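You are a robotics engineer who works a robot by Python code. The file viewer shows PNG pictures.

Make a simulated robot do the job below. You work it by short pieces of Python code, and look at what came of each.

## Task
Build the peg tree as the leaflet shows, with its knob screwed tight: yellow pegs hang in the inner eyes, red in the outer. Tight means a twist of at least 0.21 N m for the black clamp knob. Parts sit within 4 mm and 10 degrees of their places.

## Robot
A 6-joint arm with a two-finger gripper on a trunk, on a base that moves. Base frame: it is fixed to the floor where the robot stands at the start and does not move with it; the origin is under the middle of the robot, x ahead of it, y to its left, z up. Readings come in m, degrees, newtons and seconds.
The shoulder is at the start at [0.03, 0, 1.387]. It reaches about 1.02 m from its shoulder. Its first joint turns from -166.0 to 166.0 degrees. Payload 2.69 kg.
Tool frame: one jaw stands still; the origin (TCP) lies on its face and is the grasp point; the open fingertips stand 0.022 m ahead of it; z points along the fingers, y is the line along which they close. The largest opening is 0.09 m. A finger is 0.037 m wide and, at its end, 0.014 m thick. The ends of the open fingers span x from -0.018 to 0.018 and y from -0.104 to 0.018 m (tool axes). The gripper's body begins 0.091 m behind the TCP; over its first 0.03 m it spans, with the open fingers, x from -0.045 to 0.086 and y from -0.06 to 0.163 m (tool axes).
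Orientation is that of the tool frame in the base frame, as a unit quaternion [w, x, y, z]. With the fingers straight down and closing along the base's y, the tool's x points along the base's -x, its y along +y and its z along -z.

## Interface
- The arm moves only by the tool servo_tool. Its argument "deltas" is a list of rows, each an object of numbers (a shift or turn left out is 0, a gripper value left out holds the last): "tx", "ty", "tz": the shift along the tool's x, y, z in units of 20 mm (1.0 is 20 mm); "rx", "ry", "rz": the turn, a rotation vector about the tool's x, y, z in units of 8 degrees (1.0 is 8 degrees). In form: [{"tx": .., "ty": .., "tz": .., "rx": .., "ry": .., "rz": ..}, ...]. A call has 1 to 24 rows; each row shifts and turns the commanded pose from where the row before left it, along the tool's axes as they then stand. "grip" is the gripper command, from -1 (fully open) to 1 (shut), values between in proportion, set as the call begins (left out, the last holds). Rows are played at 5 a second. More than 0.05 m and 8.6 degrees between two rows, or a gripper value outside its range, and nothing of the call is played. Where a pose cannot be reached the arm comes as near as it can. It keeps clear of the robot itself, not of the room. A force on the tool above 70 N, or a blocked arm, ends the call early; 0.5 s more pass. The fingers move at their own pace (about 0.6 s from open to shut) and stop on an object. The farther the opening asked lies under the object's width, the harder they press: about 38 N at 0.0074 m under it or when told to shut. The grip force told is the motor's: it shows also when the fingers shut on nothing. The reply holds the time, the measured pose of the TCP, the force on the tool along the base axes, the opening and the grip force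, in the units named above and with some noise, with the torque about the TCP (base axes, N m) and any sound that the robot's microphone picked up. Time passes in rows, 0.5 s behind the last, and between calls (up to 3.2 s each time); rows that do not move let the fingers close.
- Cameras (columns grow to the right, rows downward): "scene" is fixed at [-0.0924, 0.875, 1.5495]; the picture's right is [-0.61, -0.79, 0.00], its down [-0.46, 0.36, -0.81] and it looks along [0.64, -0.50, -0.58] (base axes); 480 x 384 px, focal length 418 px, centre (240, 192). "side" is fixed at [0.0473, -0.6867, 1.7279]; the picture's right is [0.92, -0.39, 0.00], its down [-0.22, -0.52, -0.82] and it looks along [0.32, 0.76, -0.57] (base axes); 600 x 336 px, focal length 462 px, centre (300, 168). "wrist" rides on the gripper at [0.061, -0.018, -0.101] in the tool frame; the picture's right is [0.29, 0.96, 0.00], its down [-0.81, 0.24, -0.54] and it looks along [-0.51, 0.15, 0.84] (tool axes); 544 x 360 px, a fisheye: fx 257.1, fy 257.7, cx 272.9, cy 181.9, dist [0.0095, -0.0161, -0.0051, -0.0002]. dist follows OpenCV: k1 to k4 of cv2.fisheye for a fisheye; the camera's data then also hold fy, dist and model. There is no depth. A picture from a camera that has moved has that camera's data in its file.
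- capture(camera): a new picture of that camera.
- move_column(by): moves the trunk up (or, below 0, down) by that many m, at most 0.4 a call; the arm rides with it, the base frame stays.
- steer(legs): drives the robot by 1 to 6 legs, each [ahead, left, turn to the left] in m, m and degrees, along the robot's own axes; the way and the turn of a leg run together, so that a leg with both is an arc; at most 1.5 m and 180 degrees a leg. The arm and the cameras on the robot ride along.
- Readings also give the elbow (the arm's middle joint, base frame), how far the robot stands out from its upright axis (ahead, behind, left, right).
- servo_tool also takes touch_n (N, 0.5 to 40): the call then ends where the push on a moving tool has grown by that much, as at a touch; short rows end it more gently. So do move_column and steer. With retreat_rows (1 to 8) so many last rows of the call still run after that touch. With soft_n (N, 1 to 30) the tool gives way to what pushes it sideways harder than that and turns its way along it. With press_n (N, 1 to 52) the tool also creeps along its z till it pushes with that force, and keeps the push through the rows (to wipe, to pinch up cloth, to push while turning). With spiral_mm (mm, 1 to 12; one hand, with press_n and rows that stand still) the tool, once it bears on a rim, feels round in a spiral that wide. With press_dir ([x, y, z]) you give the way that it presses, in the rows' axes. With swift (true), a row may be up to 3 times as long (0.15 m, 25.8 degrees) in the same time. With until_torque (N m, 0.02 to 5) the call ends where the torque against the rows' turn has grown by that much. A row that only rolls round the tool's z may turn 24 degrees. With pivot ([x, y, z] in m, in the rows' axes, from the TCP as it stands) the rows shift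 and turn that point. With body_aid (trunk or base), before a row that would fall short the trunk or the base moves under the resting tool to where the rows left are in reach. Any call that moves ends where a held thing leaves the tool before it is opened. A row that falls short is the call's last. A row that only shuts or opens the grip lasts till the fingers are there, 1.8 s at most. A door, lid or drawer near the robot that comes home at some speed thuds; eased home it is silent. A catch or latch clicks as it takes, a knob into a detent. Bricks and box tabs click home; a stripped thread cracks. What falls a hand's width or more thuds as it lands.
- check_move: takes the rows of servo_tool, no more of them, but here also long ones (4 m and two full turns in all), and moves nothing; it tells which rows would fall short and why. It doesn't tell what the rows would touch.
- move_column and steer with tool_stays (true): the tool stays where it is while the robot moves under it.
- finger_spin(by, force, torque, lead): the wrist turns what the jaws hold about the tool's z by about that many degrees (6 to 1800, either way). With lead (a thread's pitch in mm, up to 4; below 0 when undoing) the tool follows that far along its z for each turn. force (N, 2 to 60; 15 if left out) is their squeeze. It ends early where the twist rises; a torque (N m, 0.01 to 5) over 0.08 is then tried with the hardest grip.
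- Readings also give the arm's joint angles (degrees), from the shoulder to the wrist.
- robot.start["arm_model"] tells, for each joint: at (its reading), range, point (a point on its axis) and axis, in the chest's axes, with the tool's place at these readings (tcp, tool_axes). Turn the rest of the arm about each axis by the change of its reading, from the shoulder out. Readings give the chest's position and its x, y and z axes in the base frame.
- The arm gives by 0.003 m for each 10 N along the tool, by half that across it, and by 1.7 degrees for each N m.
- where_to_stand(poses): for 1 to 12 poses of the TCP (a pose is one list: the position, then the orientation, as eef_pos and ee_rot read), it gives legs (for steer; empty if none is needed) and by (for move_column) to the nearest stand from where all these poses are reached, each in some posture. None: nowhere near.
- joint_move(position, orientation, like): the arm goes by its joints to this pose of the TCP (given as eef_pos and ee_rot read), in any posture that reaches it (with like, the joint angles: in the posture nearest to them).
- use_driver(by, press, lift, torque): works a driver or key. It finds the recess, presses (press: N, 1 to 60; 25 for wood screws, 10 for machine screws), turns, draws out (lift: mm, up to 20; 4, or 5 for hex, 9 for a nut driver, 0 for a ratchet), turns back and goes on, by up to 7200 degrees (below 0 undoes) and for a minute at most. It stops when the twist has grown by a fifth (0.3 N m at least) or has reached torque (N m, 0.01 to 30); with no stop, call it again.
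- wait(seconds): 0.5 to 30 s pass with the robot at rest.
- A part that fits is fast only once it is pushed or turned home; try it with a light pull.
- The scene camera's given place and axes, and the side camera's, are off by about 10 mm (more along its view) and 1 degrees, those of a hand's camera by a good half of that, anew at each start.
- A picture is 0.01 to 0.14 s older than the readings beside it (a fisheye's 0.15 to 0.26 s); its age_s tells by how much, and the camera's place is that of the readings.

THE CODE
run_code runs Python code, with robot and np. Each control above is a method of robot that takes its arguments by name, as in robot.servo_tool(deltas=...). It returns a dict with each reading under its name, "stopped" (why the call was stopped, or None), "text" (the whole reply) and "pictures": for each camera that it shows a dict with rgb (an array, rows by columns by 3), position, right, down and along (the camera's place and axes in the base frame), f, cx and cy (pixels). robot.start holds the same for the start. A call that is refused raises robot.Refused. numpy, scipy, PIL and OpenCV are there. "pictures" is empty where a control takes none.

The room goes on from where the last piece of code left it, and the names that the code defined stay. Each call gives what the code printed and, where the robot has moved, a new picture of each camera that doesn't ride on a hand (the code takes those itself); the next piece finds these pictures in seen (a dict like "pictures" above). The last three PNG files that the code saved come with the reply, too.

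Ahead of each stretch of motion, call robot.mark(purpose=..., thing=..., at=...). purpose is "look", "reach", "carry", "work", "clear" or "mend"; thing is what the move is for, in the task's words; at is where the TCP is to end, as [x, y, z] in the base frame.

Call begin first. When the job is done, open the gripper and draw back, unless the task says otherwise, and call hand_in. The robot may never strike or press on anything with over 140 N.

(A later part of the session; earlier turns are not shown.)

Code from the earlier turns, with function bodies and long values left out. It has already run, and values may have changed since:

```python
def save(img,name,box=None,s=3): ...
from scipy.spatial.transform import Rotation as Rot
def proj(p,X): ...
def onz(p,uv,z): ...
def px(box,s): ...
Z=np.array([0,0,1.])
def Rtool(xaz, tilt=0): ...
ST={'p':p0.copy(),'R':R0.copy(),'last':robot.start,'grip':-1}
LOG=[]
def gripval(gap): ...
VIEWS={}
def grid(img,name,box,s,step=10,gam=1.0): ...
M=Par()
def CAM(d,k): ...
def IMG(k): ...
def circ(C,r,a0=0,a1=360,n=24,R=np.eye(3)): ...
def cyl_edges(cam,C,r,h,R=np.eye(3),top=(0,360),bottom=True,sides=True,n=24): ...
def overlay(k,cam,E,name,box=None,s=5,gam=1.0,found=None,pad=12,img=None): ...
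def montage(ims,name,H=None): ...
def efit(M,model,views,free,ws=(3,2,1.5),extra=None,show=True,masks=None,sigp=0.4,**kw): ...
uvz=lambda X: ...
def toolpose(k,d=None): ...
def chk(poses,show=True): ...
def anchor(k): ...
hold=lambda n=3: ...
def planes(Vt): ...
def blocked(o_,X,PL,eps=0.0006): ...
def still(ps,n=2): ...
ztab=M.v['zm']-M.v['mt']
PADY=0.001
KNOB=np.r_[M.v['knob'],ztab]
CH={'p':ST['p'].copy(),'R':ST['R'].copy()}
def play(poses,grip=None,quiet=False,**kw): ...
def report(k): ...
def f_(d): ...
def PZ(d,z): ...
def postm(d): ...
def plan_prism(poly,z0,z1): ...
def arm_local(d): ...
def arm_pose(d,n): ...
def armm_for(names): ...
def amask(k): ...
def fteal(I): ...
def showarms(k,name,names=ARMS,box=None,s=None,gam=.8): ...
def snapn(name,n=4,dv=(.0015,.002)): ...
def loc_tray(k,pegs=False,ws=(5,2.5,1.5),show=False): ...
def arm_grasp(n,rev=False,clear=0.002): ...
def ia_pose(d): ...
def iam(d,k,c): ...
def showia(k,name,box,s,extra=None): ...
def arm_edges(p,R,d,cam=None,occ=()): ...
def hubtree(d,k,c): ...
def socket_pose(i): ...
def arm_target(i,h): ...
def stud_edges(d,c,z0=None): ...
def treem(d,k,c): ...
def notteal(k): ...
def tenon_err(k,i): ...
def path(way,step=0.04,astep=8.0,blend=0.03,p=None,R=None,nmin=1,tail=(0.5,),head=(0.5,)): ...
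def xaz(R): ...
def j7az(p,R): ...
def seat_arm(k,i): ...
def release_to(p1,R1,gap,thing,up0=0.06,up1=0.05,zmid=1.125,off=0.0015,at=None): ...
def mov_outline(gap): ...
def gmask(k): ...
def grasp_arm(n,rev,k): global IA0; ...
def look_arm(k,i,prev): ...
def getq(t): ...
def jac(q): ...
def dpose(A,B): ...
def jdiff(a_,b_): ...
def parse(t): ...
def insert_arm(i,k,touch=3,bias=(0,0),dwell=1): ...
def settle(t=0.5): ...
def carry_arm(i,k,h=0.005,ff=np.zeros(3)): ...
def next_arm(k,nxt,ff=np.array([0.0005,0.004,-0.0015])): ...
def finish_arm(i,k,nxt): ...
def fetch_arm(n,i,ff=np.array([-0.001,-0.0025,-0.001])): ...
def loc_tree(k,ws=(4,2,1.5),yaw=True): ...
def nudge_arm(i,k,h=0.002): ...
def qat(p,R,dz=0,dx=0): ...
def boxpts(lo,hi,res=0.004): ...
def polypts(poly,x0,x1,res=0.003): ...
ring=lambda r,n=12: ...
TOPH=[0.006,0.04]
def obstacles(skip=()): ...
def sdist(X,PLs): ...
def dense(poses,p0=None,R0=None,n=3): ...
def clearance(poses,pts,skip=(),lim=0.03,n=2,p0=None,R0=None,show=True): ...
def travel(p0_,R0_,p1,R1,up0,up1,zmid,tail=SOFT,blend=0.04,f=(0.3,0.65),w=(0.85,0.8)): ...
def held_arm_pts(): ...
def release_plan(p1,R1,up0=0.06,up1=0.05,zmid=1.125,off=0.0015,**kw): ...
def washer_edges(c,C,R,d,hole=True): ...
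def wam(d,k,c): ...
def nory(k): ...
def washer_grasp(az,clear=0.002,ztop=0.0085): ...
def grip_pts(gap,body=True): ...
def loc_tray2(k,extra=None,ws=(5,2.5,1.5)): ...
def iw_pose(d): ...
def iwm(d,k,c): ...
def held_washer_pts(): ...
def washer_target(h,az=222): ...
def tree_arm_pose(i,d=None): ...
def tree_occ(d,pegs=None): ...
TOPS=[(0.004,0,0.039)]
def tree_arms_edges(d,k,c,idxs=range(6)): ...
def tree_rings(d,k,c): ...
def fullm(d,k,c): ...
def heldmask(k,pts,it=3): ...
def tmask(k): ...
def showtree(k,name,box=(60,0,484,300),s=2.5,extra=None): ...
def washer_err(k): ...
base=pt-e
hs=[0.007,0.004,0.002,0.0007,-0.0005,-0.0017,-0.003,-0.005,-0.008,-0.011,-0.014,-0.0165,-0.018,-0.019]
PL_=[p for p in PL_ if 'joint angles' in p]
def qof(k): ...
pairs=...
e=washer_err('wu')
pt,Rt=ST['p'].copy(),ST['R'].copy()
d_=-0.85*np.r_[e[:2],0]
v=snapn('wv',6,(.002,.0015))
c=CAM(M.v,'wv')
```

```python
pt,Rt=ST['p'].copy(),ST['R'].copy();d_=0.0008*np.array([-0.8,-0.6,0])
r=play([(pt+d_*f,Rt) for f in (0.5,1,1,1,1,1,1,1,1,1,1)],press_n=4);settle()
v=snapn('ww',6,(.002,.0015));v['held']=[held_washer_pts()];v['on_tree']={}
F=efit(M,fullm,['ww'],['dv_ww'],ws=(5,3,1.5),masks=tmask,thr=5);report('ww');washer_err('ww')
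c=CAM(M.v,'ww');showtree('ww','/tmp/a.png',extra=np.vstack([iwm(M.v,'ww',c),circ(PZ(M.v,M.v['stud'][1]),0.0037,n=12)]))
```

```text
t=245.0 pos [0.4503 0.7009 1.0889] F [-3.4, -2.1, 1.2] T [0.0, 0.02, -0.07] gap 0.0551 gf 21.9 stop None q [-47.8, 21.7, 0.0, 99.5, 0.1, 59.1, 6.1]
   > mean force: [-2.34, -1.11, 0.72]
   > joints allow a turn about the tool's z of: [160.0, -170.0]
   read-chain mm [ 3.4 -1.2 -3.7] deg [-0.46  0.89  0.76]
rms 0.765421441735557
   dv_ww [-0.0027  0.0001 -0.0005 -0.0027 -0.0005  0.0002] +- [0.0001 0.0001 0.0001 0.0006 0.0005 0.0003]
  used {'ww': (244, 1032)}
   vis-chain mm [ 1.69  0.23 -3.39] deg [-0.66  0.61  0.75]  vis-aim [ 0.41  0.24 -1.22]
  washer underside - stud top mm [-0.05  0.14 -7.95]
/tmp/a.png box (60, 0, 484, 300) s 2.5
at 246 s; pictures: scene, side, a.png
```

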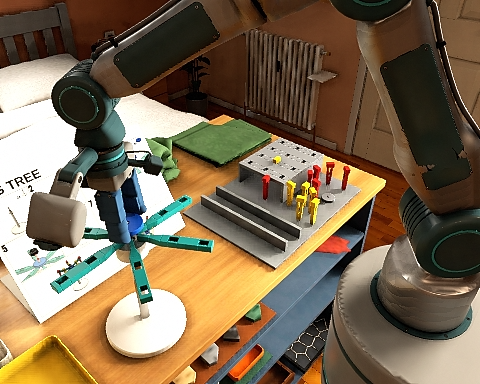

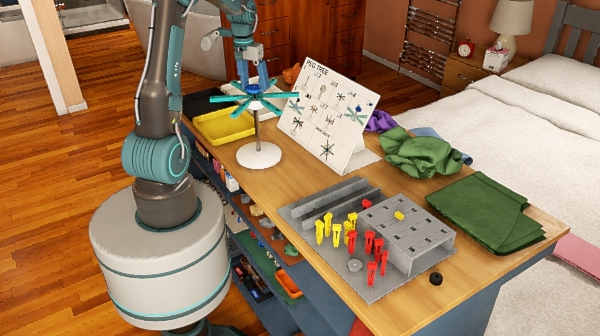

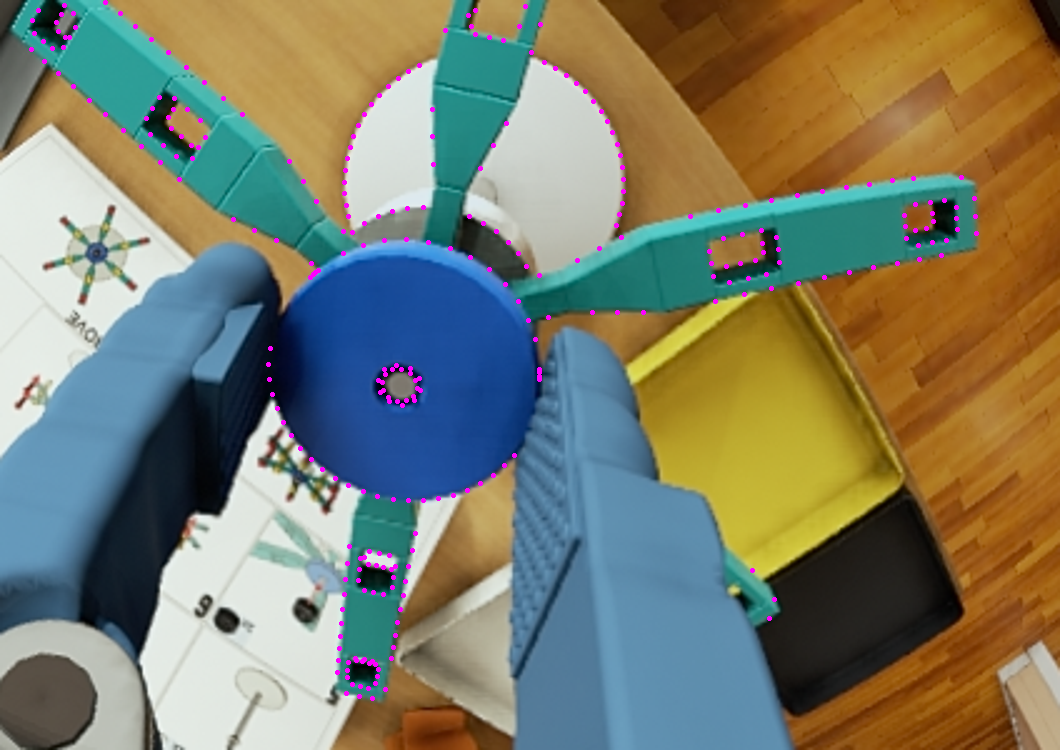

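```python
e=washer_err('ww');anchor('ww');pt,Rt=ST['p'].copy(),ST['R'].copy();base=pt-[0,0,e[2]]+0.0005*np.array([-0.9,-0.45,0])
r=play([(base+h*Z,Rt) for h in (-0.010,-0.013,-0.016,-0.018,-0.0195)],touch_n=5)
print(uvz(KNOB),M.v['kd'],M.v['kr'])
def knob_grasp(az=281,clear=0.003,ztop=0.0095,C=None):
    R=Rtool(az);C=KNOB if C is None else C;return C+0.018*Z-R@[0,PADY-clear-0.0165,ztop],R
pg,Rg=knob_grasp();clearance([(pg,Rg)],grip_pts(0.04),p0=pg+0.1*Z,R0=Rg,n=10,lim=0.05)
if not r['stopped']:
    TOPH[:]=[0.030,0.04]
    a_,b_=release_plan(pg+0.04*Z,Rg,up0=0.05,up1=0.08,zmid=1.135,off=0.003);b_=still(b_,1);print(len(a_+b_))
    res=clearance(b_[3:],grip_pts(0.04),p0=b_[2][0],R0=b_[2][1],lim=0.05)
    if chk(a_+b_) and min(v[0] for k,v in res.items())>0.008:
        robot.mark(purpose='clear',thing='blue washer',at=[float(x) for x in ST['p']+0.05*Z]);play(a_[:1]+a_+b_[:2],grip=gripval(0.063))
        snapn('wx',3);save(IMG('wx'),'/tmp/a.png',(100,0,440,250),3)
        robot.mark(purpose='reach',thing='black clamp knob',at=[float(x) for x in pg]);r=play(b_[2:],grip=gripval(0.04));settle()
        snapn('np',6,(.002,.003));loc_tray2('np',None,ws=(7,4,2.5,1.5));grid(IMG('np'),'/tmp/b.png',(100,20,440,300),3,gam=0.6)
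```

```text
washer underside - stud top mm [-0.05  0.14 -7.95]
t=246.9 pos [0.4497 0.7004 1.0768] F [-1.6, 0.7, 0.0] T [0.07, 0.02, 0.01] gap 0.0551 gf 21.9 stop None q [-47.8, 22.3, 0.0, 100.6, 0.1, 57.2, 5.9]
   > joints allow a turn about the tool's z of: [160.0, -170.0]
   read-chain mm [ 3.1 -1.7 -4.2] deg [-0.49  0.63  0.87]
[ 0.0566 -0.0458 -0.0066] [0.0166 0.0149] 0.01715968809813253
  clear: rack 28.1@0, r1 31.8@0, r2 31.8@0
30
  clear: rack 23.7@19, stud 27.0@0
every row is in reach
t=249.0 pos [0.4513 0.6878 1.1249] F [-0.3, 0.1, -0.5] T [0.01, 0.0, -0.02] gap 0.063 gf 0.1 stop None q [-46.8, 18.4, 0.0, 98.4, 0.1, 63.4, 3.7]
   > joints allow a turn about the tool's z of: [170.0, -170.0]
   read-chain mm [ 2.4  1.2 -4.8] deg [-0.55  0.75  0.87]
t=255.4 pos [ 0.6829 -0.0709  0.8625] F [-0.3, 0.2, -0.4] T [0.0, 0.04, 0.0] gap 0.04 gf 0.0 stop None q [33.3, 60.0, 0.0, 66.5, 0.7, 53.6, -134.4]
   > joints allow a turn about the tool's z of: [300.0, -30.0]
   read-chain mm [14.3  3.7 -3.6] deg [0.07 0.59 0.62]
  loc np n 81 inl 70 dv [ 1.  -0.8 -0.6 -0.6 -2.4  2. ]
   vis-chain mm [15.36  2.88 -3.67] deg [-0.07  0.53  0.72]  vis-aim [ 5.93  2.29 -6.83]
at 256 s; pictures: scene, side, a.png, b.png
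```

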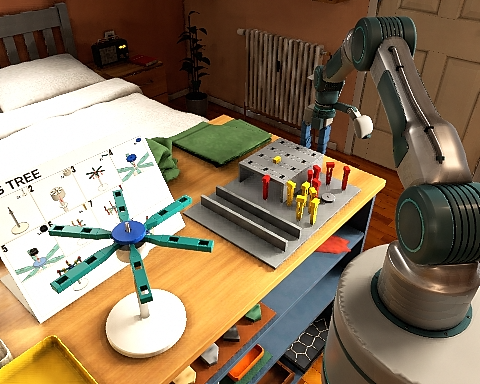

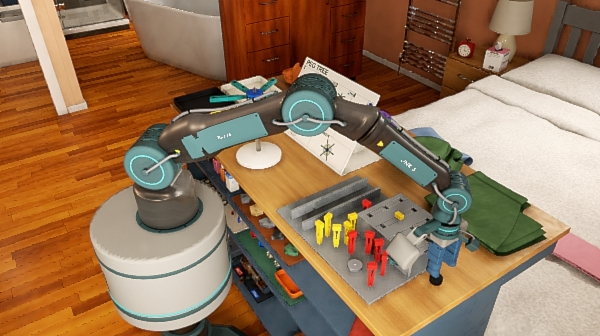

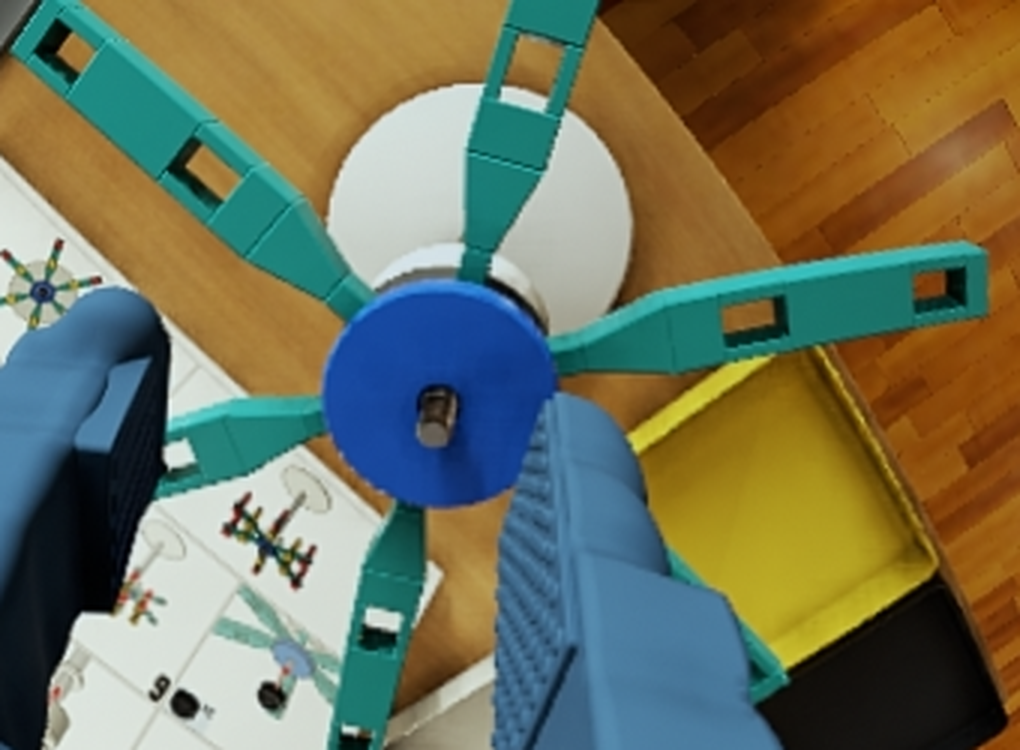

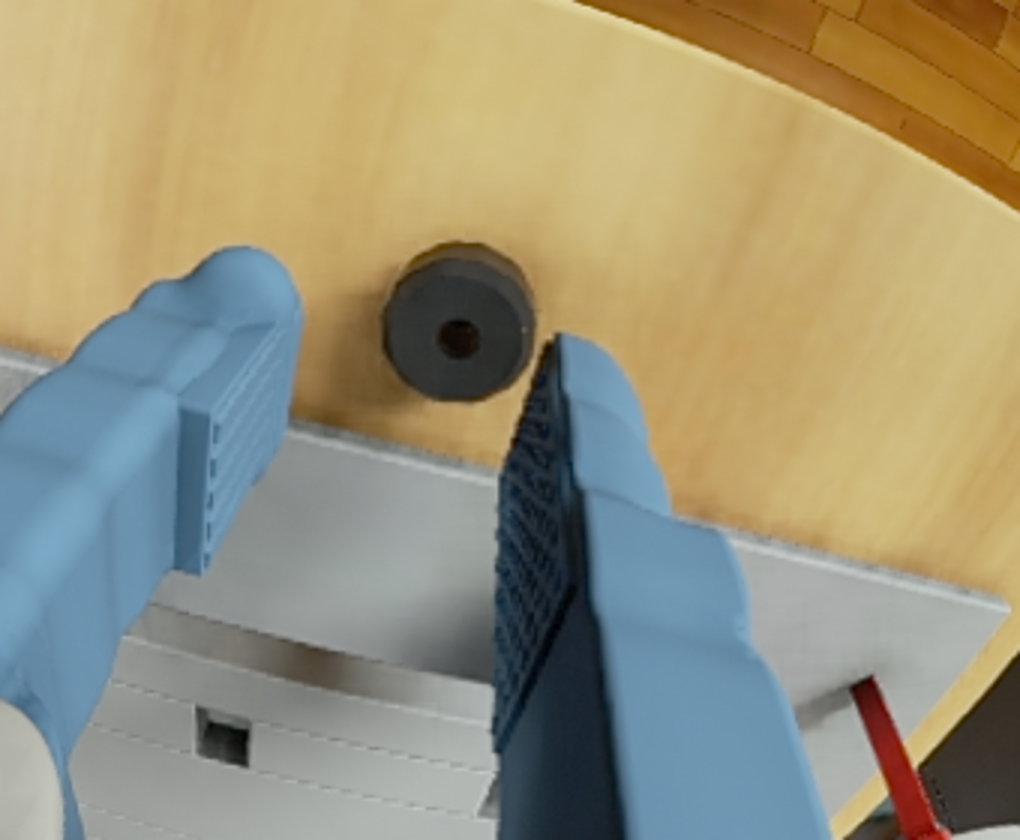

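```python
print('mat',M.v['mat'],M.v['mt'],ztab)
M.add('kn',[KNOB[0],KNOB[1]],[.005,.005]);M.add('kz',[0.0166,0.018,0.004,0.0015],[.001,.003,.001,.0005])
def knob_edges(c,C,R,d,hole=True):
    """C = centre of the underside"""
    r,h,rh,ch=d['kz'];E=[cyl_edges(c,C,r,h-ch,R,top=(100,260),n=24)]
    if hole: E.append(circ(C+h*R[:,2],rh,n=12,R=R))
    return np.vstack(E)
def knm(d,k,c): return knob_edges(c,np.r_[d['kn'],ztab],np.eye(3),d)
F=efit(M,knm,['np'],['kn','kz'],ws=(6,3,2,1.5),masks=gmask,thr=3)
print(M.v['kn']-KNOB[:2],uvz(np.r_[M.v['kn'],ztab]))
c=CAM(M.v,'np');uv=proj(c,np.r_[M.v['kn'],ztab+0.01]);box=(int(uv[0]-40),int(uv[1]-40),int(uv[0]+40),int(uv[1]+60))
im1=overlay('np',c,knm(M.v,'np',c),None,box=box,s=8,gam=0.45);im2=grid(IMG('np'),'/tmp/t.png',box,8,gam=0.45);montage([im1,im2],'/tmp/t.png')
f=px((100,20,440,300),3)
for xy in [(300,422),(490,468),(700,518)]: print(uvz(onz(c,f(*xy),ztab)))
```

```text
mat [-0.1396 -0.0071  0.1885  0.4297] 0.006550555339141441 0.8017149490671042
rms 0.693341123482831
   kn [ 0.6968 -0.0706] +- [0.0001 0.0002]
   kz [0.0165 0.0176 0.0046 0.0023] +- [0.0001 0.0006 0.0001 0.0003]
  used {'np': (53, 56)}
[ 0.0007 -0.0001] [ 0.0573 -0.046  -0.0066]
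[ 0.0899 -0.0064 -0.0066]
[ 0.0399 -0.0068 -0.0066]
[-0.0189 -0.0076 -0.0066]
at 256 s; pictures: t.png
```

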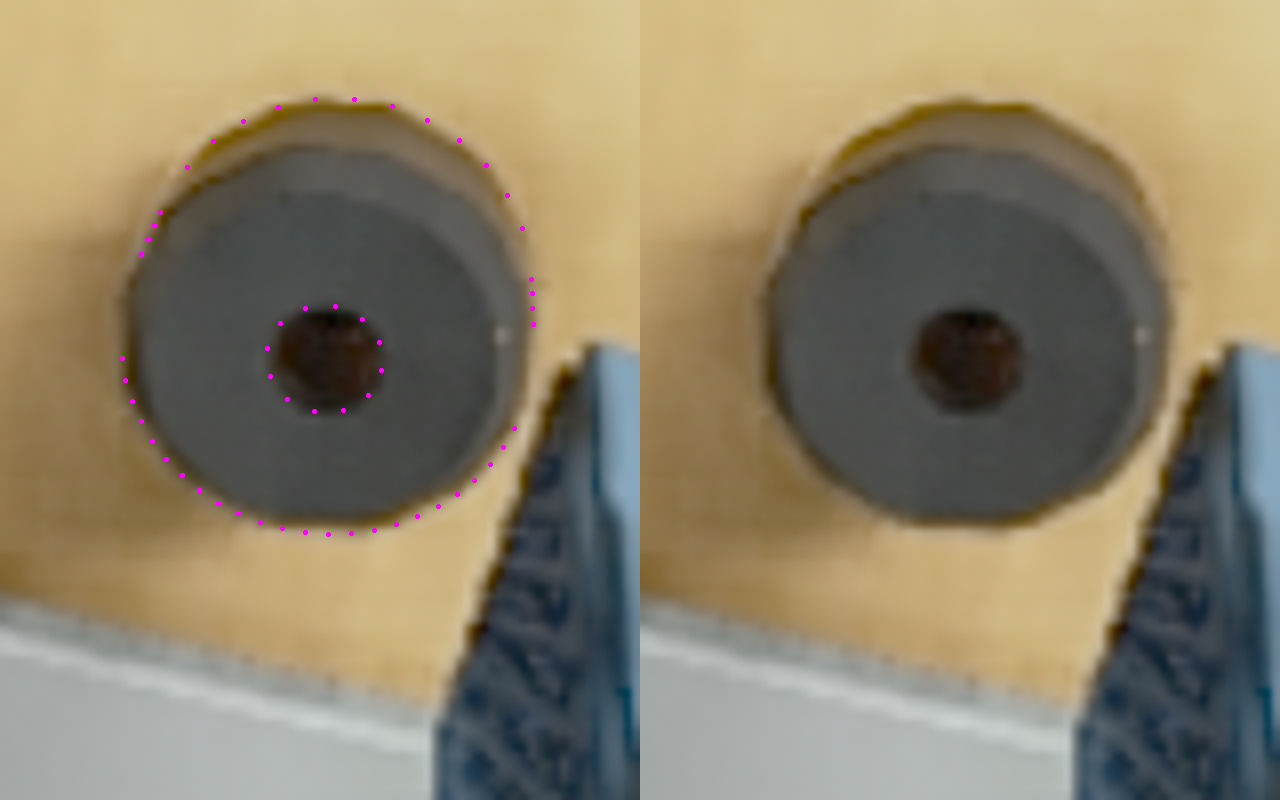

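```python
KNOB=np.r_[M.v['kn'],ztab];anchor('np');pg,Rg=knob_grasp(281,0.002,0.009);p_=ST['p'].copy()
ps=path([(np.r_[pg[:2],p_[2]-0.010],Rg),(pg+0.006*Z,Rg)],step=0.011,blend=0.004);ps+=path([(pg,Rg)],step=0.002,p=ps[-1][0],R=Rg)
r=play(ps,touch_n=5);settle();snapn('ng0');loc_tray2('ng0',knm);pt,Rt=toolpose('ng0');pin=Rt.T@(KNOB-pt);print('knob underside in tool',pin*1000)
c=CAM(M.v,'ng0');overlay('ng0',c,knm(M.v,'ng0',c),'/tmp/a.png',box=(140,70,340,230),s=5,gam=0.6)
```

```text
t=258.5 pos [ 0.6789 -0.076   0.8283] F [-0.5, -0.4, 0.0] T [0.02, 0.02, 0.0] gap 0.04 gf 0.1 stop None q [33.6, 62.7, 0.0, 67.0, 0.0, 50.1, -134.8]
   > joints allow a turn about the tool's z of: [300.0, -30.0]
   read-chain mm [14.3  0.7 -4. ] deg [0.02 0.46 1.01]
  loc ng0 n 106 inl 88 dv [ 1.3 -0.7  0.4 -0.7 -1.3  1.8]
   vis-chain mm [13.97  1.82 -4.49] deg [-0.08  0.38  1.23]  vis-aim [-1.1  -0.97 -0.87]
knob underside in tool [ -0.5941 -18.7084  26.1823]
/tmp/a.png box (140, 70, 340, 230) s 5
at 259 s; pictures: scene, side, a.png
```

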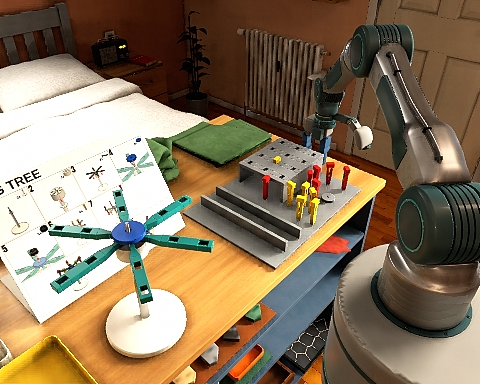

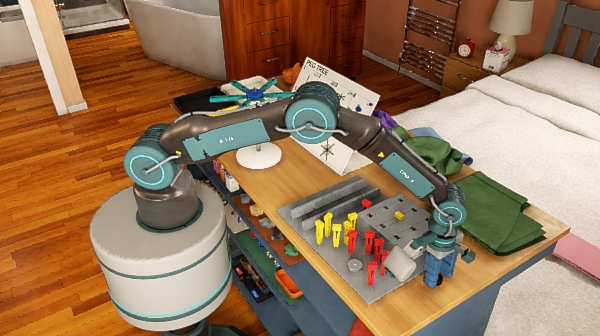

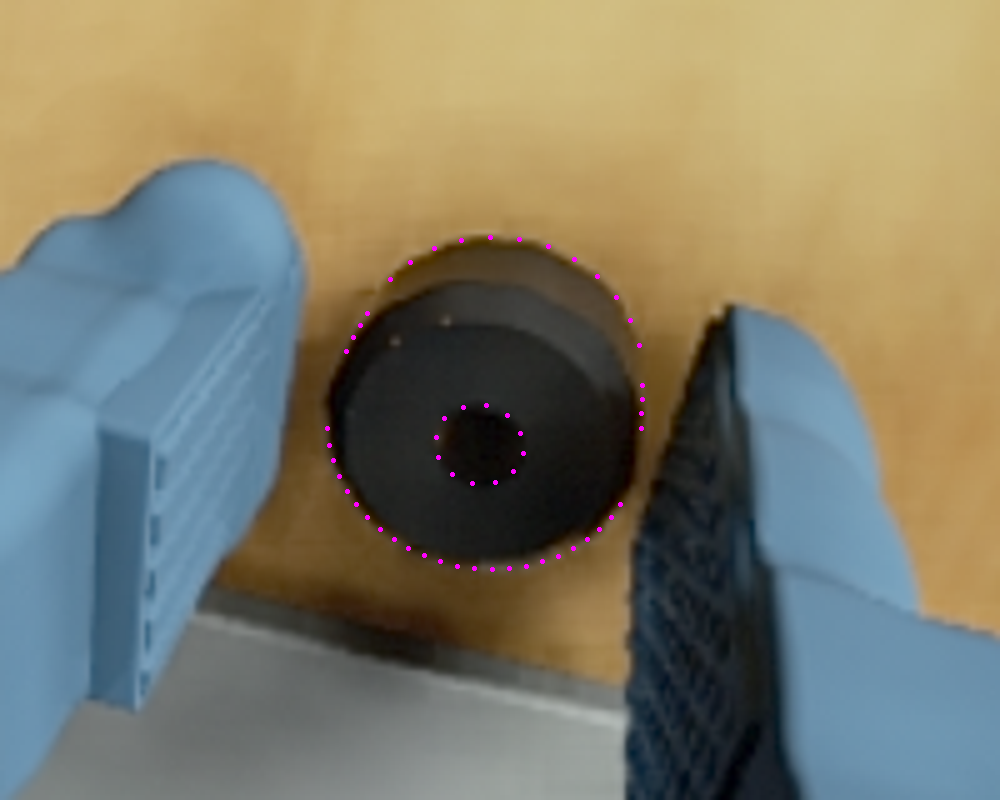

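```python
anchor('ng0');r=play(hold(3),grip=gripval(0.0265))
snapn('ng',6);loc_tray2('ng');pt,Rt=toolpose('ng');pin=Rt.T@(KNOB-pt)
M.add('ik',[pin[0],PADY-0.0162,pin[2],0,0],[.002,.001,.0007,.03,.02])
def ik_pose(d): return d['ik'][:3],Rot.from_rotvec([d['ik'][3],d['ik'][4],0]).as_matrix()@np.diag([1.,-1,-1])
def ikm(d,k,c):
    pt,Rt=toolpose(k);p,R=ik_pose(d);C=pt+Rt@p;Rw=Rt@R;r,h,rh,ch=d['kz']
    return np.vstack([knob_edges(c,C,Rw,d)])
F=efit(M,ikm,['ng'],['ik'],ws=(4,2,1.5),masks=gmask,thr=3)
c=CAM(M.v,'ng');overlay('ng',c,ikm(M.v,'ng',c),'/tmp/a.png',box=(170,90,310,210),s=7,gam=0.5)
```

```text
t=260.2 pos [ 0.6786 -0.0738  0.8273] F [1.3, 0.1, -0.2] T [0.02, -0.03, 0.0] gap 0.0312 gf 22.8 stop None q [33.6, 62.6, 0.0, 67.1, 0.0, 50.3, -134.8]
   > mean force: [-0.13, 0.02, 0.12]
   > joints allow a turn about the tool's z of: [300.0, -30.0]
   read-chain mm [14.   2.9 -5. ] deg [0.16 0.63 1.17]
  loc ng n 64 inl 58 dv [-0.1 -2.1 -0.5 -1.3 -1.2  2.1]
   vis-chain mm [13.85  1.44 -4.22] deg [0.05 0.55 1.17]  vis-aim [-0.12 -0.38  0.27]
rms 0.8708784251266491
   ik [-0.0013 -0.0158  0.0268  0.026   0.0081] +- [0.0002 0.0001 0.0003 0.0146 0.011 ]
  used {'ng': (37, 56)}
/tmp/a.png box (170, 90, 310, 210) s 7
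at 260 s; pictures: scene, side, a.png
```

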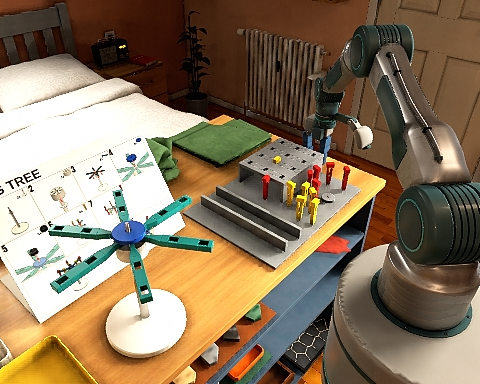

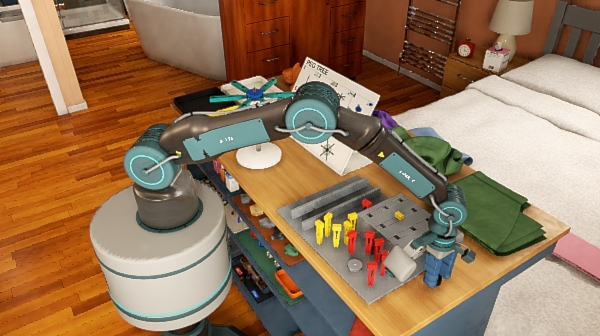

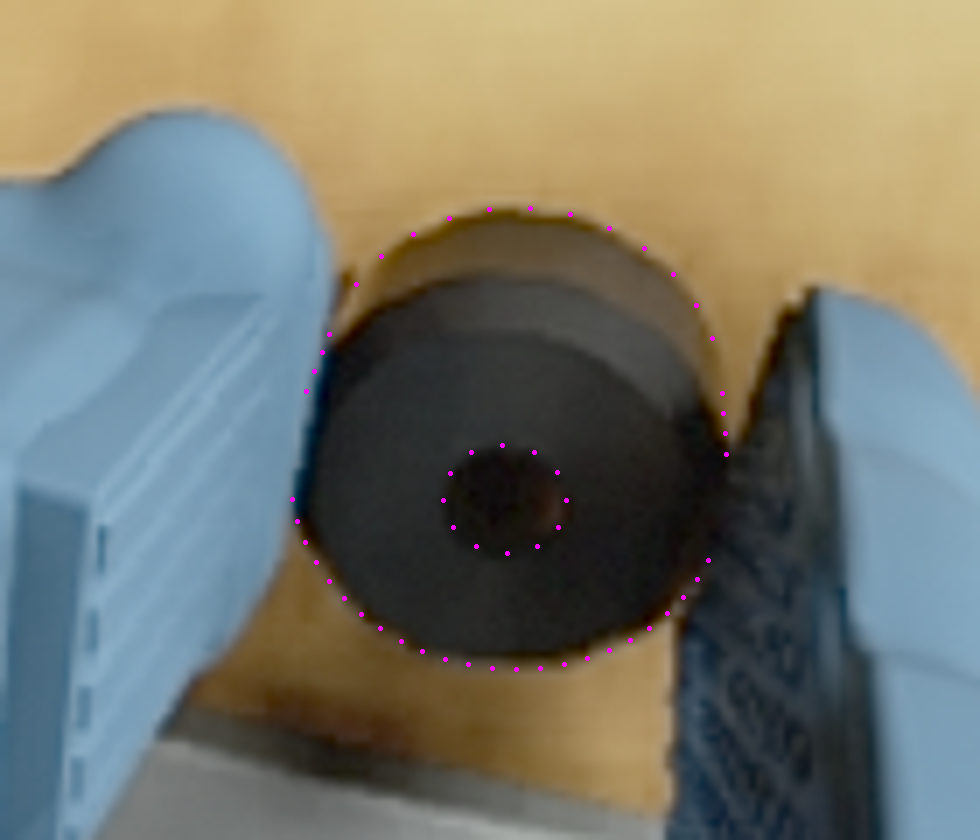

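```python
def landing(p1,off1):
    Rd=ST['R']@CH['R'].T;return CH['p']+Rd.T@(p1-ST['p'])+np.asarray(off1)-p1
OFF={'tree':np.array([2.2,0.7,-3.2])*1e-3}
KP=np.vstack([np.c_[np.array(ring(0.017,24)),np.full(24,z)] for z in (0,0.009,0.018)]+[np.c_[np.array(ring(0.008,12)),np.zeros(12)]])
def held_knob_pts(): p,R=ik_pose(M.v);return KP@R.T+p
def knob_target(h,az):
    R=Rtool(az);return PZ(M.v,M.v['stud'][1]+h)-R@M.v['ik'][:3],R
anchor('ng');p1,R1=knob_target(0.007,342);ff=landing(p1,OFF['tree']);print('ff',ff*1000);p1=p1-ff
ps=still(travel(ST['p'].copy(),ST['R'].copy(),p1,R1,0.125,0.03,1.15,f=(0.4,0.72)),1);print(len(ps))
res=clearance(ps,np.vstack([grip_pts(0.031),held_knob_pts()]),lim=0.04)
if chk(ps) and min(v[0] for v in res.values())>0.003:
    robot.mark(purpose='carry',thing='black clamp knob onto the stud',at=[float(x) for x in knob_target(0,342)[0]])
    r=play(ps);settle();v=snapn('nt',6,(.002,.0015));v['held']=[held_knob_pts()];v['on_tree']={};save(IMG('nt'),'/tmp/a.png',None,2)
```

```text
ff [ 0.8122  3.7575 -1.6053]
27
  clear: stud 6.8@25, rack 26.9@2, tarm3 33.6@25, tarm1 33.9@25, tarm4 34.2@25, tarm0 34.2@25, tarm5 34.2@25, tarm2 34.4@25
every row is in reach
t=267.0 pos [0.4649 0.6662 1.1135] F [0.5, -0.4, 0.0] T [-0.01, 0.03, -0.02] gap 0.0318 gf 22.5 stop None q [-44.1, 18.3, 0.0, 100.5, -0.1, 61.2, -117.2]
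   > joints allow a turn about the tool's z of: [290.0, -50.0]
   read-chain mm [ 3.6  0.1 -3.5] deg [-0.16  0.7   0.75]
at 268 s; pictures: scene, side, a.png
```

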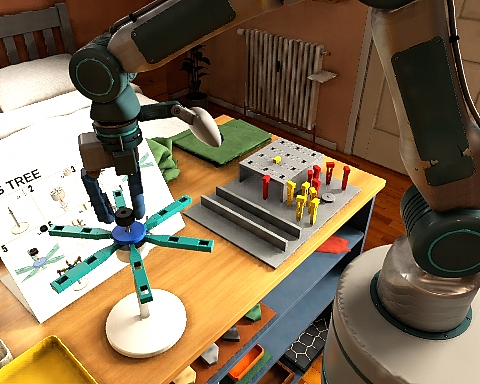

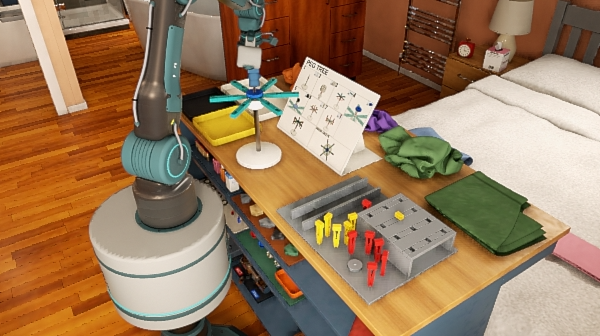

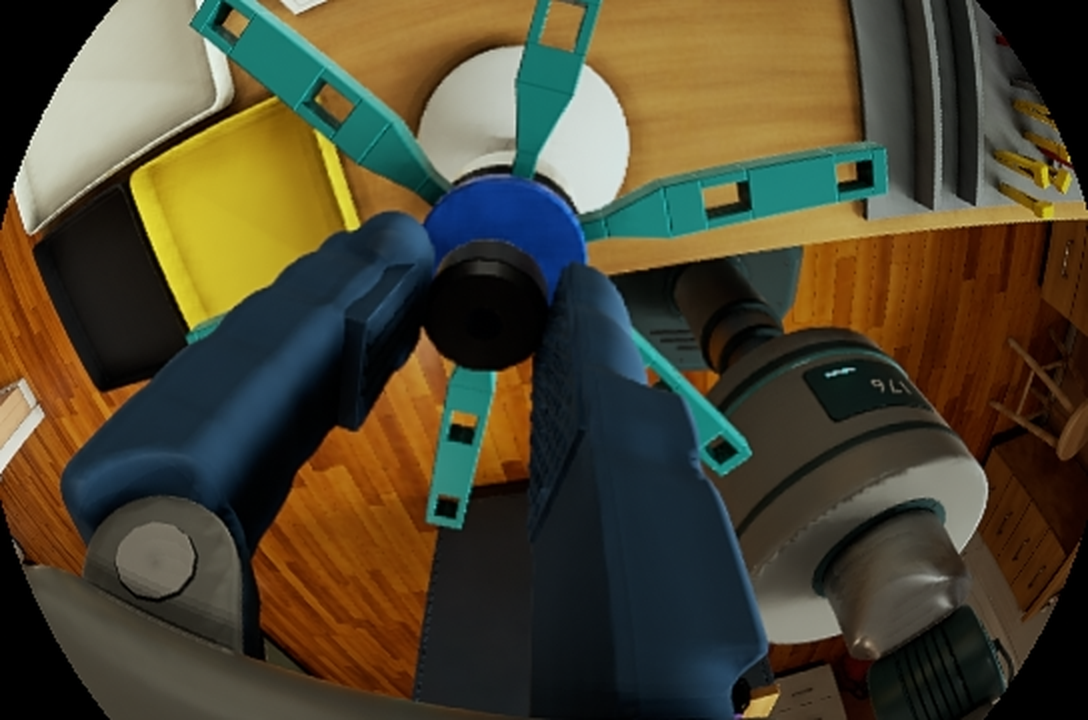

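```python
TOPS[:]=[(0.0287,0.012,0.0197),(0.004,0,0.039)]
M.add('wz',[0,0,0.0197],[.0003,.0003,.001])
def tree_rings(d,k,c):
    top=PZ(d,d['hubz']);Ew=cyl_edges(c,top+[d['wz'][0],d['wz'][1],d['wz'][2]-0.0072],0.0287,0.0068,top=(95,265),n=32)
    E=np.vstack([Ew,circ(np.r_[d['post']+d['footc'],d['foot'][1]],d['foot'][0],n=72)]);n0=len(Ew)
    if d is M.v:
        o_=c['position'];oc=tree_occ(d,VIEWS.get(k,{}).get('on_tree'));occ=[planes(v@tree_arm_pose(i)[1].T*1.0+tree_arm_pose(i)[0]) for i in range(6) for v in [w*[1,1.3,1] for w in arm_local(d)[:2]]]
        f=np.ones(len(E),bool);f[:n0]=~blocked(o_,E[:n0,:3],oc[2:])
        f[n0:]=~blocked(o_,E[n0:,:3],occ+oc+[planes(plan_prism(ring(0.033),-0.036,0.02)+top),planes(plan_prism(ring(0.012),-0.22,0)+top)])
        E=np.c_[E,f]
    return E
M.add('pyaw',M.v['pyaw'],0.02)
for i in range(6): M.add('ta%d'%i,M.v['ta%d'%i],[.0002,.0002,.0003,.012,.008,.007])
F=efit(M,fullm,['nt'],['dv_nt','pyaw'],ws=(7,4),masks=tmask,thr=5,show=False)
F=efit(M,fullm,['nt'],['dv_nt','pyaw','wz']+['ta%d'%i for i in range(6)],ws=(4,2.5,1.5),masks=tmask,thr=5);report('nt')
M.add('ik',M.v['ik'],[.001,.0005,.0005,.02,.015])
F=efit(M,ikm,['nt'],['ik'],ws=(3,2,1.5),masks=gmask,thr=2)
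def knob_err(k):
    pt,Rt=toolpose(k);p,R=ik_pose(M.v);e=pt+Rt@p-PZ(M.v,M.v['stud'][1]);print('  knob underside - stud top mm',np.round(e*1000,2),'axis',np.round((Rt@R[:,2])[:2]*57.3,2));return e
knob_err('nt');c=CAM(M.v,'nt');im1=showtree('nt',None,box=(170,60,340,210),s=4,extra=ikm(M.v,'nt',c));im2=overlay('nt',c,ikm(M.v,'nt',c),None,box=(195,105,295,195),s=6.6,gam=0.4);montage([im1,im2],'/tmp/a.png')
```

```text
rms 0.8134656207063178
   dv_nt [-0.0016  0.0014  0.0013 -0.0013 -0.0014 -0.    ] +- [0.0002 0.0002 0.0003 0.0007 0.0008 0.0015]
   pyaw 1.8006 +- 0.00418
   wz [ 0.0002 -0.      0.0206] +- [0.0002 0.0001 0.0007]
   ta0 [-0.     -0.     -0.      0.0039  0.0196 -0.0005] +- [0.0002 0.0002 0.0003 0.012  0.008  0.007 ]
   ta1 [ 0.0001 -0.0002 -0.0001  0.002   0.0228  0.0038] +- [0.0002 0.0002 0.0003 0.0049 0.0035 0.0068]
   ta2 [ 0.      0.0002 -0.      0.0057  0.014   0.0034] +- [0.0002 0.0002 0.0003 0.005  0.004  0.0066]
   ta3 [0.0003 0.     0.0003 0.0013 0.0168 0.0003] +- [0.0001 0.0001 0.0003 0.0044 0.0036 0.0059]
   ta4 [ 0.0001  0.     -0.0001  0.0048  0.0174 -0.0006] +- [0.0001 0.0002 0.0003 0.0054 0.007  0.0068]
   ta5 [-0.0002 -0.0001 -0.0002 -0.0016  0.0212 -0.0043] +- [0.0001 0.0001 0.0003 0.0045 0.0038 0.006 ]
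  used {'nt': (281, 1040)}
   vis-chain mm [ 2.81  2.63 -3.48] deg [-0.28  0.61  0.71]  vis-aim [ 1.33  5.7  -1.89]
rms 1.0342148738333994
   ik [-0.0016 -0.0156  0.0271  0.0125  0.0185] +- [0.0002 0.0001 0.0003 0.0153 0.0139]
  used {'nt': (36, 56)}
  knob underside - stud top mm [0.23 1.71 6.33] axis [-1.18 -0.02]
at 268 s; pictures: a.png
```

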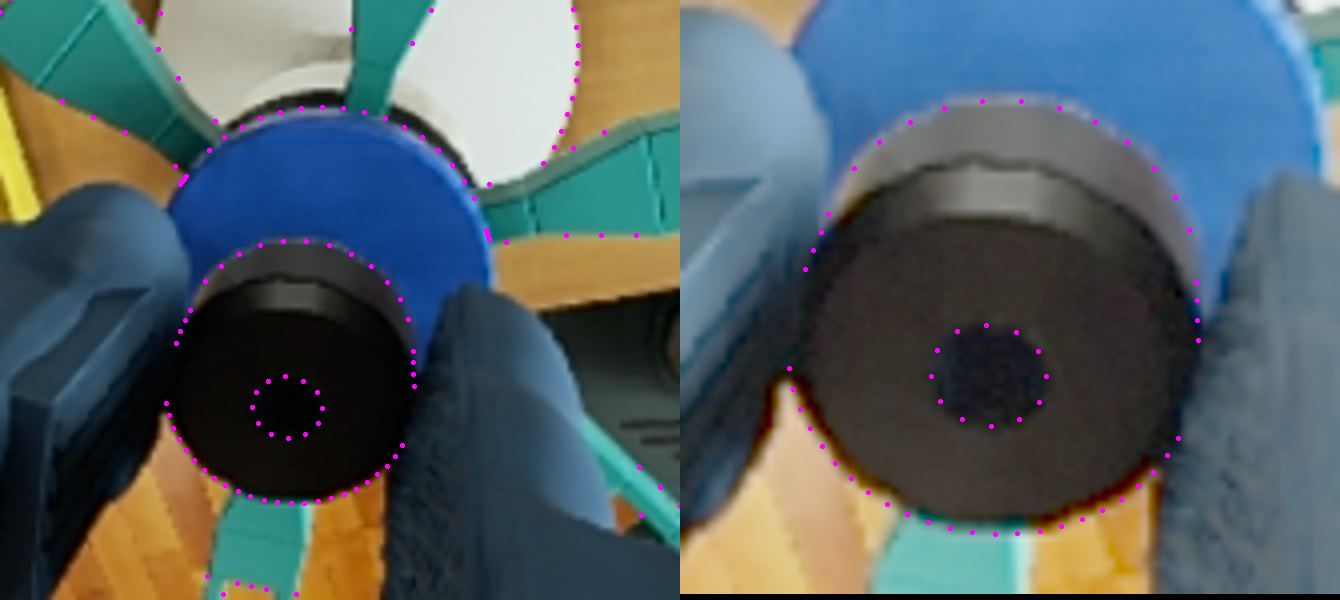

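```python
def look_knob(k,fit_in=False,show=True):
    v=snapn(k,6,(.002,.0015));v['held']=[held_knob_pts()];v['on_tree']={}
    F=efit(M,fullm,[k],['dv_'+k,'pyaw'],ws=(5,3,1.5),masks=tmask,thr=5,show=False);print('  n',int(F[k][2].sum()),'yaw',np.round(np.degrees(M.v['pyaw']),2));report(k)
    if fit_in: efit(M,ikm,[k],['ik'],ws=(3,2,1.5),masks=gmask,thr=2,show=False);print('  ik',M.v['ik'])
    e=knob_err(k);c=CAM(M.v,k)
    if show: montage([showtree(k,None,box=(170,60,340,210),s=4,extra=ikm(M.v,k,c)),overlay(k,c,ikm(M.v,k,c),None,box=(195,105,295,195),s=6.6,gam=0.4)],'/tmp/a.png')
    return e
e=knob_err('nt');anchor('nt');p1=ST['p']-[0.8*e[0],0.8*e[1],e[2]-0.0017]
r=play(still(path([(p1,ST['R'].copy())],step=0.002,nmin=2),3));e=look_knob('nt2')
```

```text
knob underside - stud top mm [0.23 1.71 6.33] axis [-1.18 -0.02]
t=269.0 pos [0.467  0.665  1.1086] F [-0.1, 0.4, -0.9] T [0.0, 0.03, 0.01] gap 0.0318 gf 22.4 stop None q [-44.0, 18.6, 0.0, 100.9, -0.1, 60.6, -117.3]
   > mean force: [0.21, 0.0, -0.42]
   > joints allow a turn about the tool's z of: [290.0, -50.0]
   read-chain mm [ 5.9  0.2 -3.8] deg [-0.16  0.7   0.75]
  n 278 yaw 103.21
   vis-chain mm [ 3.39  3.27 -3.35] deg [-0.27  0.6   0.76]  vis-aim [0.62 0.67 0.12]
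  knob underside - stud top mm [0.66 1.02 1.82] axis [-1.19 -0.03]
at 269 s; pictures: scene, side, a.png
```

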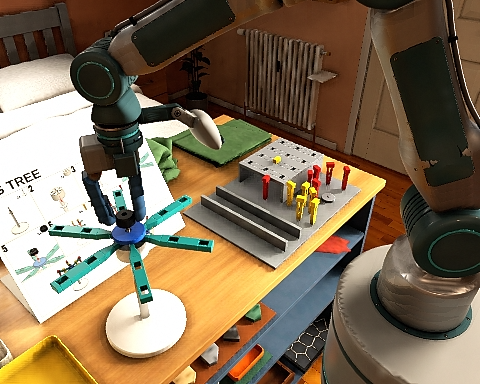

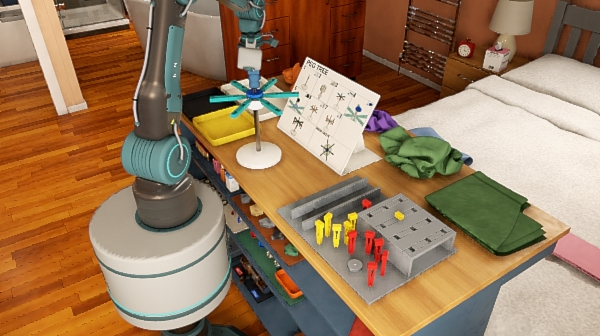

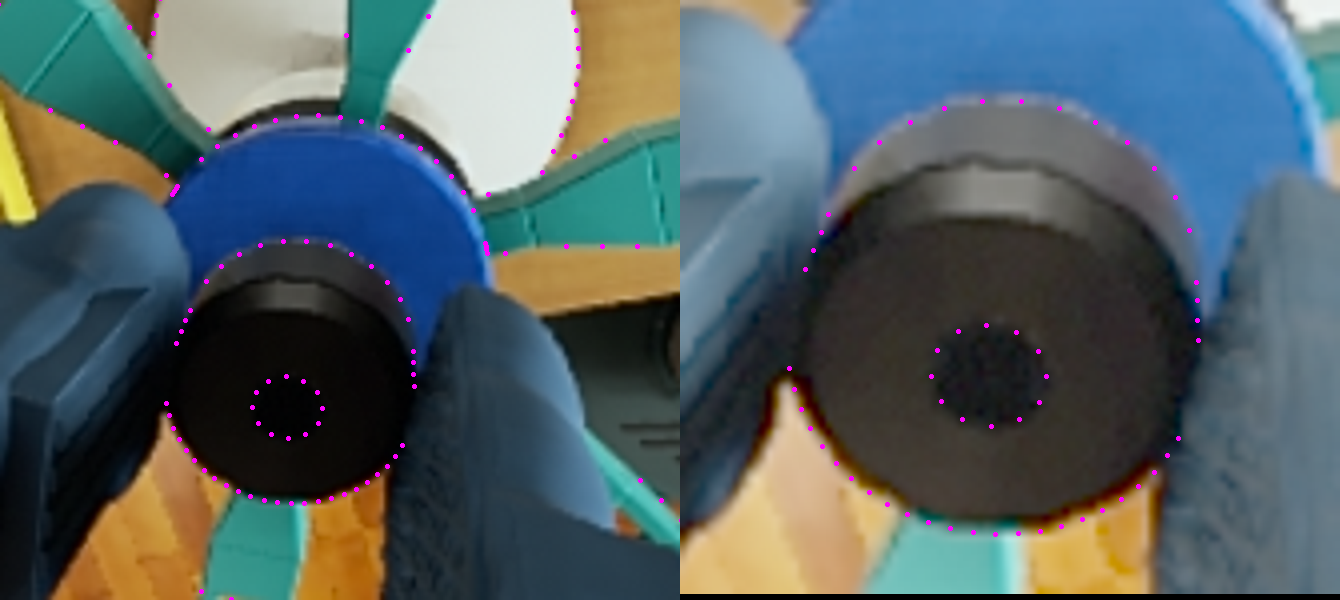

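```python
anchor('nt2');pt,Rt=ST['p'].copy(),ST['R'].copy();d_=-np.r_[e[:2],0]
r=play([(pt+0.6*d_,Rt),(pt+d_-0.0007*Z,Rt)],quiet=True)
r=play(hold(9),press_n=4);e=look_knob('nt3')
```

```text
t=271.8 pos [0.4645 0.6637 1.0974] F [0.9, 1.7, -0.2] T [0.03, 0.0, -0.02] gap 0.0318 gf 22.8 stop None q [-43.9, 19.0, 0.0, 102.4, -0.1, 58.7, -117.4]
   > mean force: [0.14, 1.14, -0.02]
   > joints allow a turn about the tool's z of: [290.0, -50.0]
   read-chain mm [ 4.4 -1.  -3.5] deg [-0.16  0.7   0.75]
  n 268 yaw 103.24
   vis-chain mm [ 3.33  1.98 -3.48] deg [-0.28  0.64  0.77]  vis-aim [ 0.06 -1.22 -0.14]
  knob underside - stud top mm [-0.46 -0.27 -9.8 ] axis [-1.16 -0.13]
at 272 s; pictures: scene, side, a.png
```

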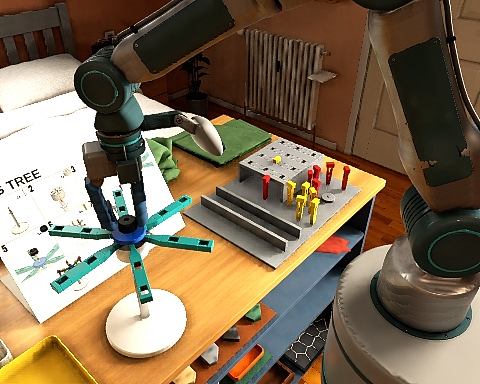

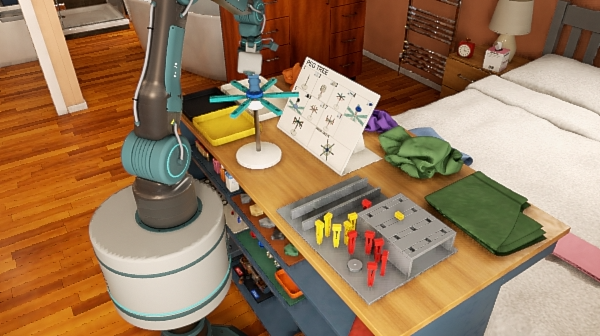

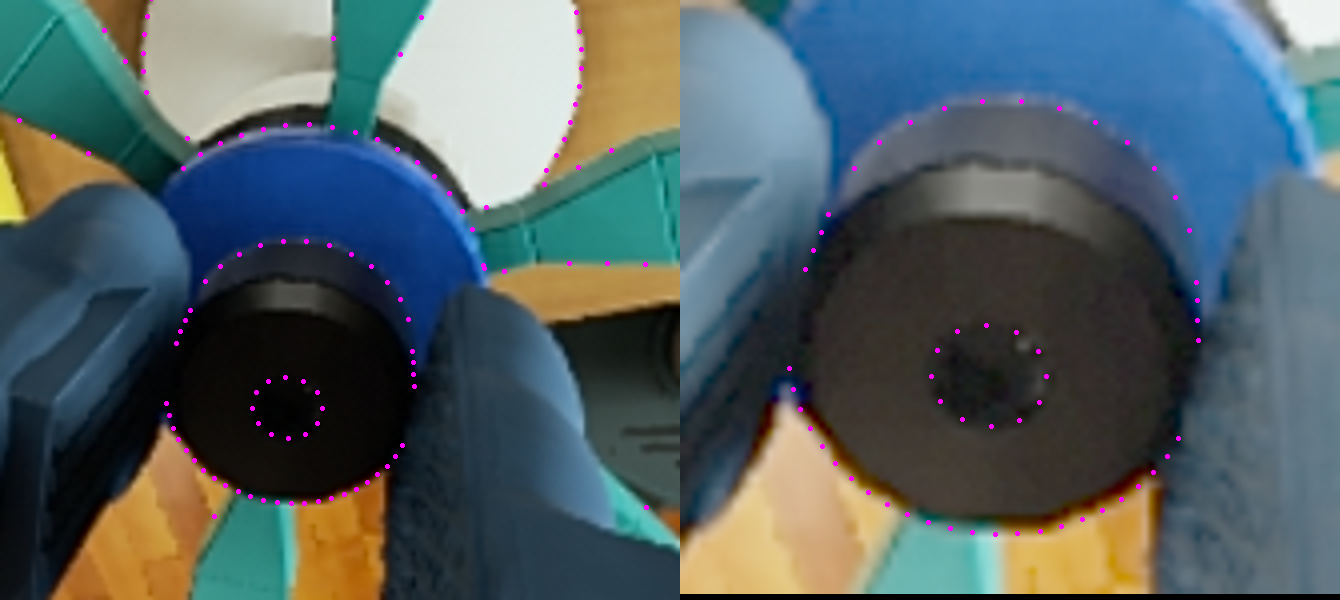

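```python
anchor('nt3');pt,Rt=ST['p'].copy(),ST['R'].copy()
r=play([(pt+[0.0001,0.0002,0],Rt)]*8,press_n=4);e=look_knob('nt4')
```

```text
t=273.6 pos [0.4653 0.6648 1.0954] F [0.5, 2.0, 4.1] T [-0.07, 0.03, 0.0] gap 0.0311 gf 22.0 stop None q [-44.0, 19.3, 0.0, 102.3, -0.1, 58.6, -117.3]
   > mean force: [0.79, 2.83, 3.57]
   > joints allow a turn about the tool's z of: [290.0, -50.0]
   read-chain mm [ 4.4 -1.  -3.5] deg [-0.16  0.7   0.75]
  n 268 yaw 103.27
   vis-chain mm [ 2.77  1.46 -4.08] deg [-0.24  0.58  0.78]  vis-aim [-0.53 -0.52 -0.58]
  knob underside - stud top mm [ -0.22   0.28 -12.4 ] axis [-1.1  -0.08]
at 274 s; pictures: scene, side, a.png
```

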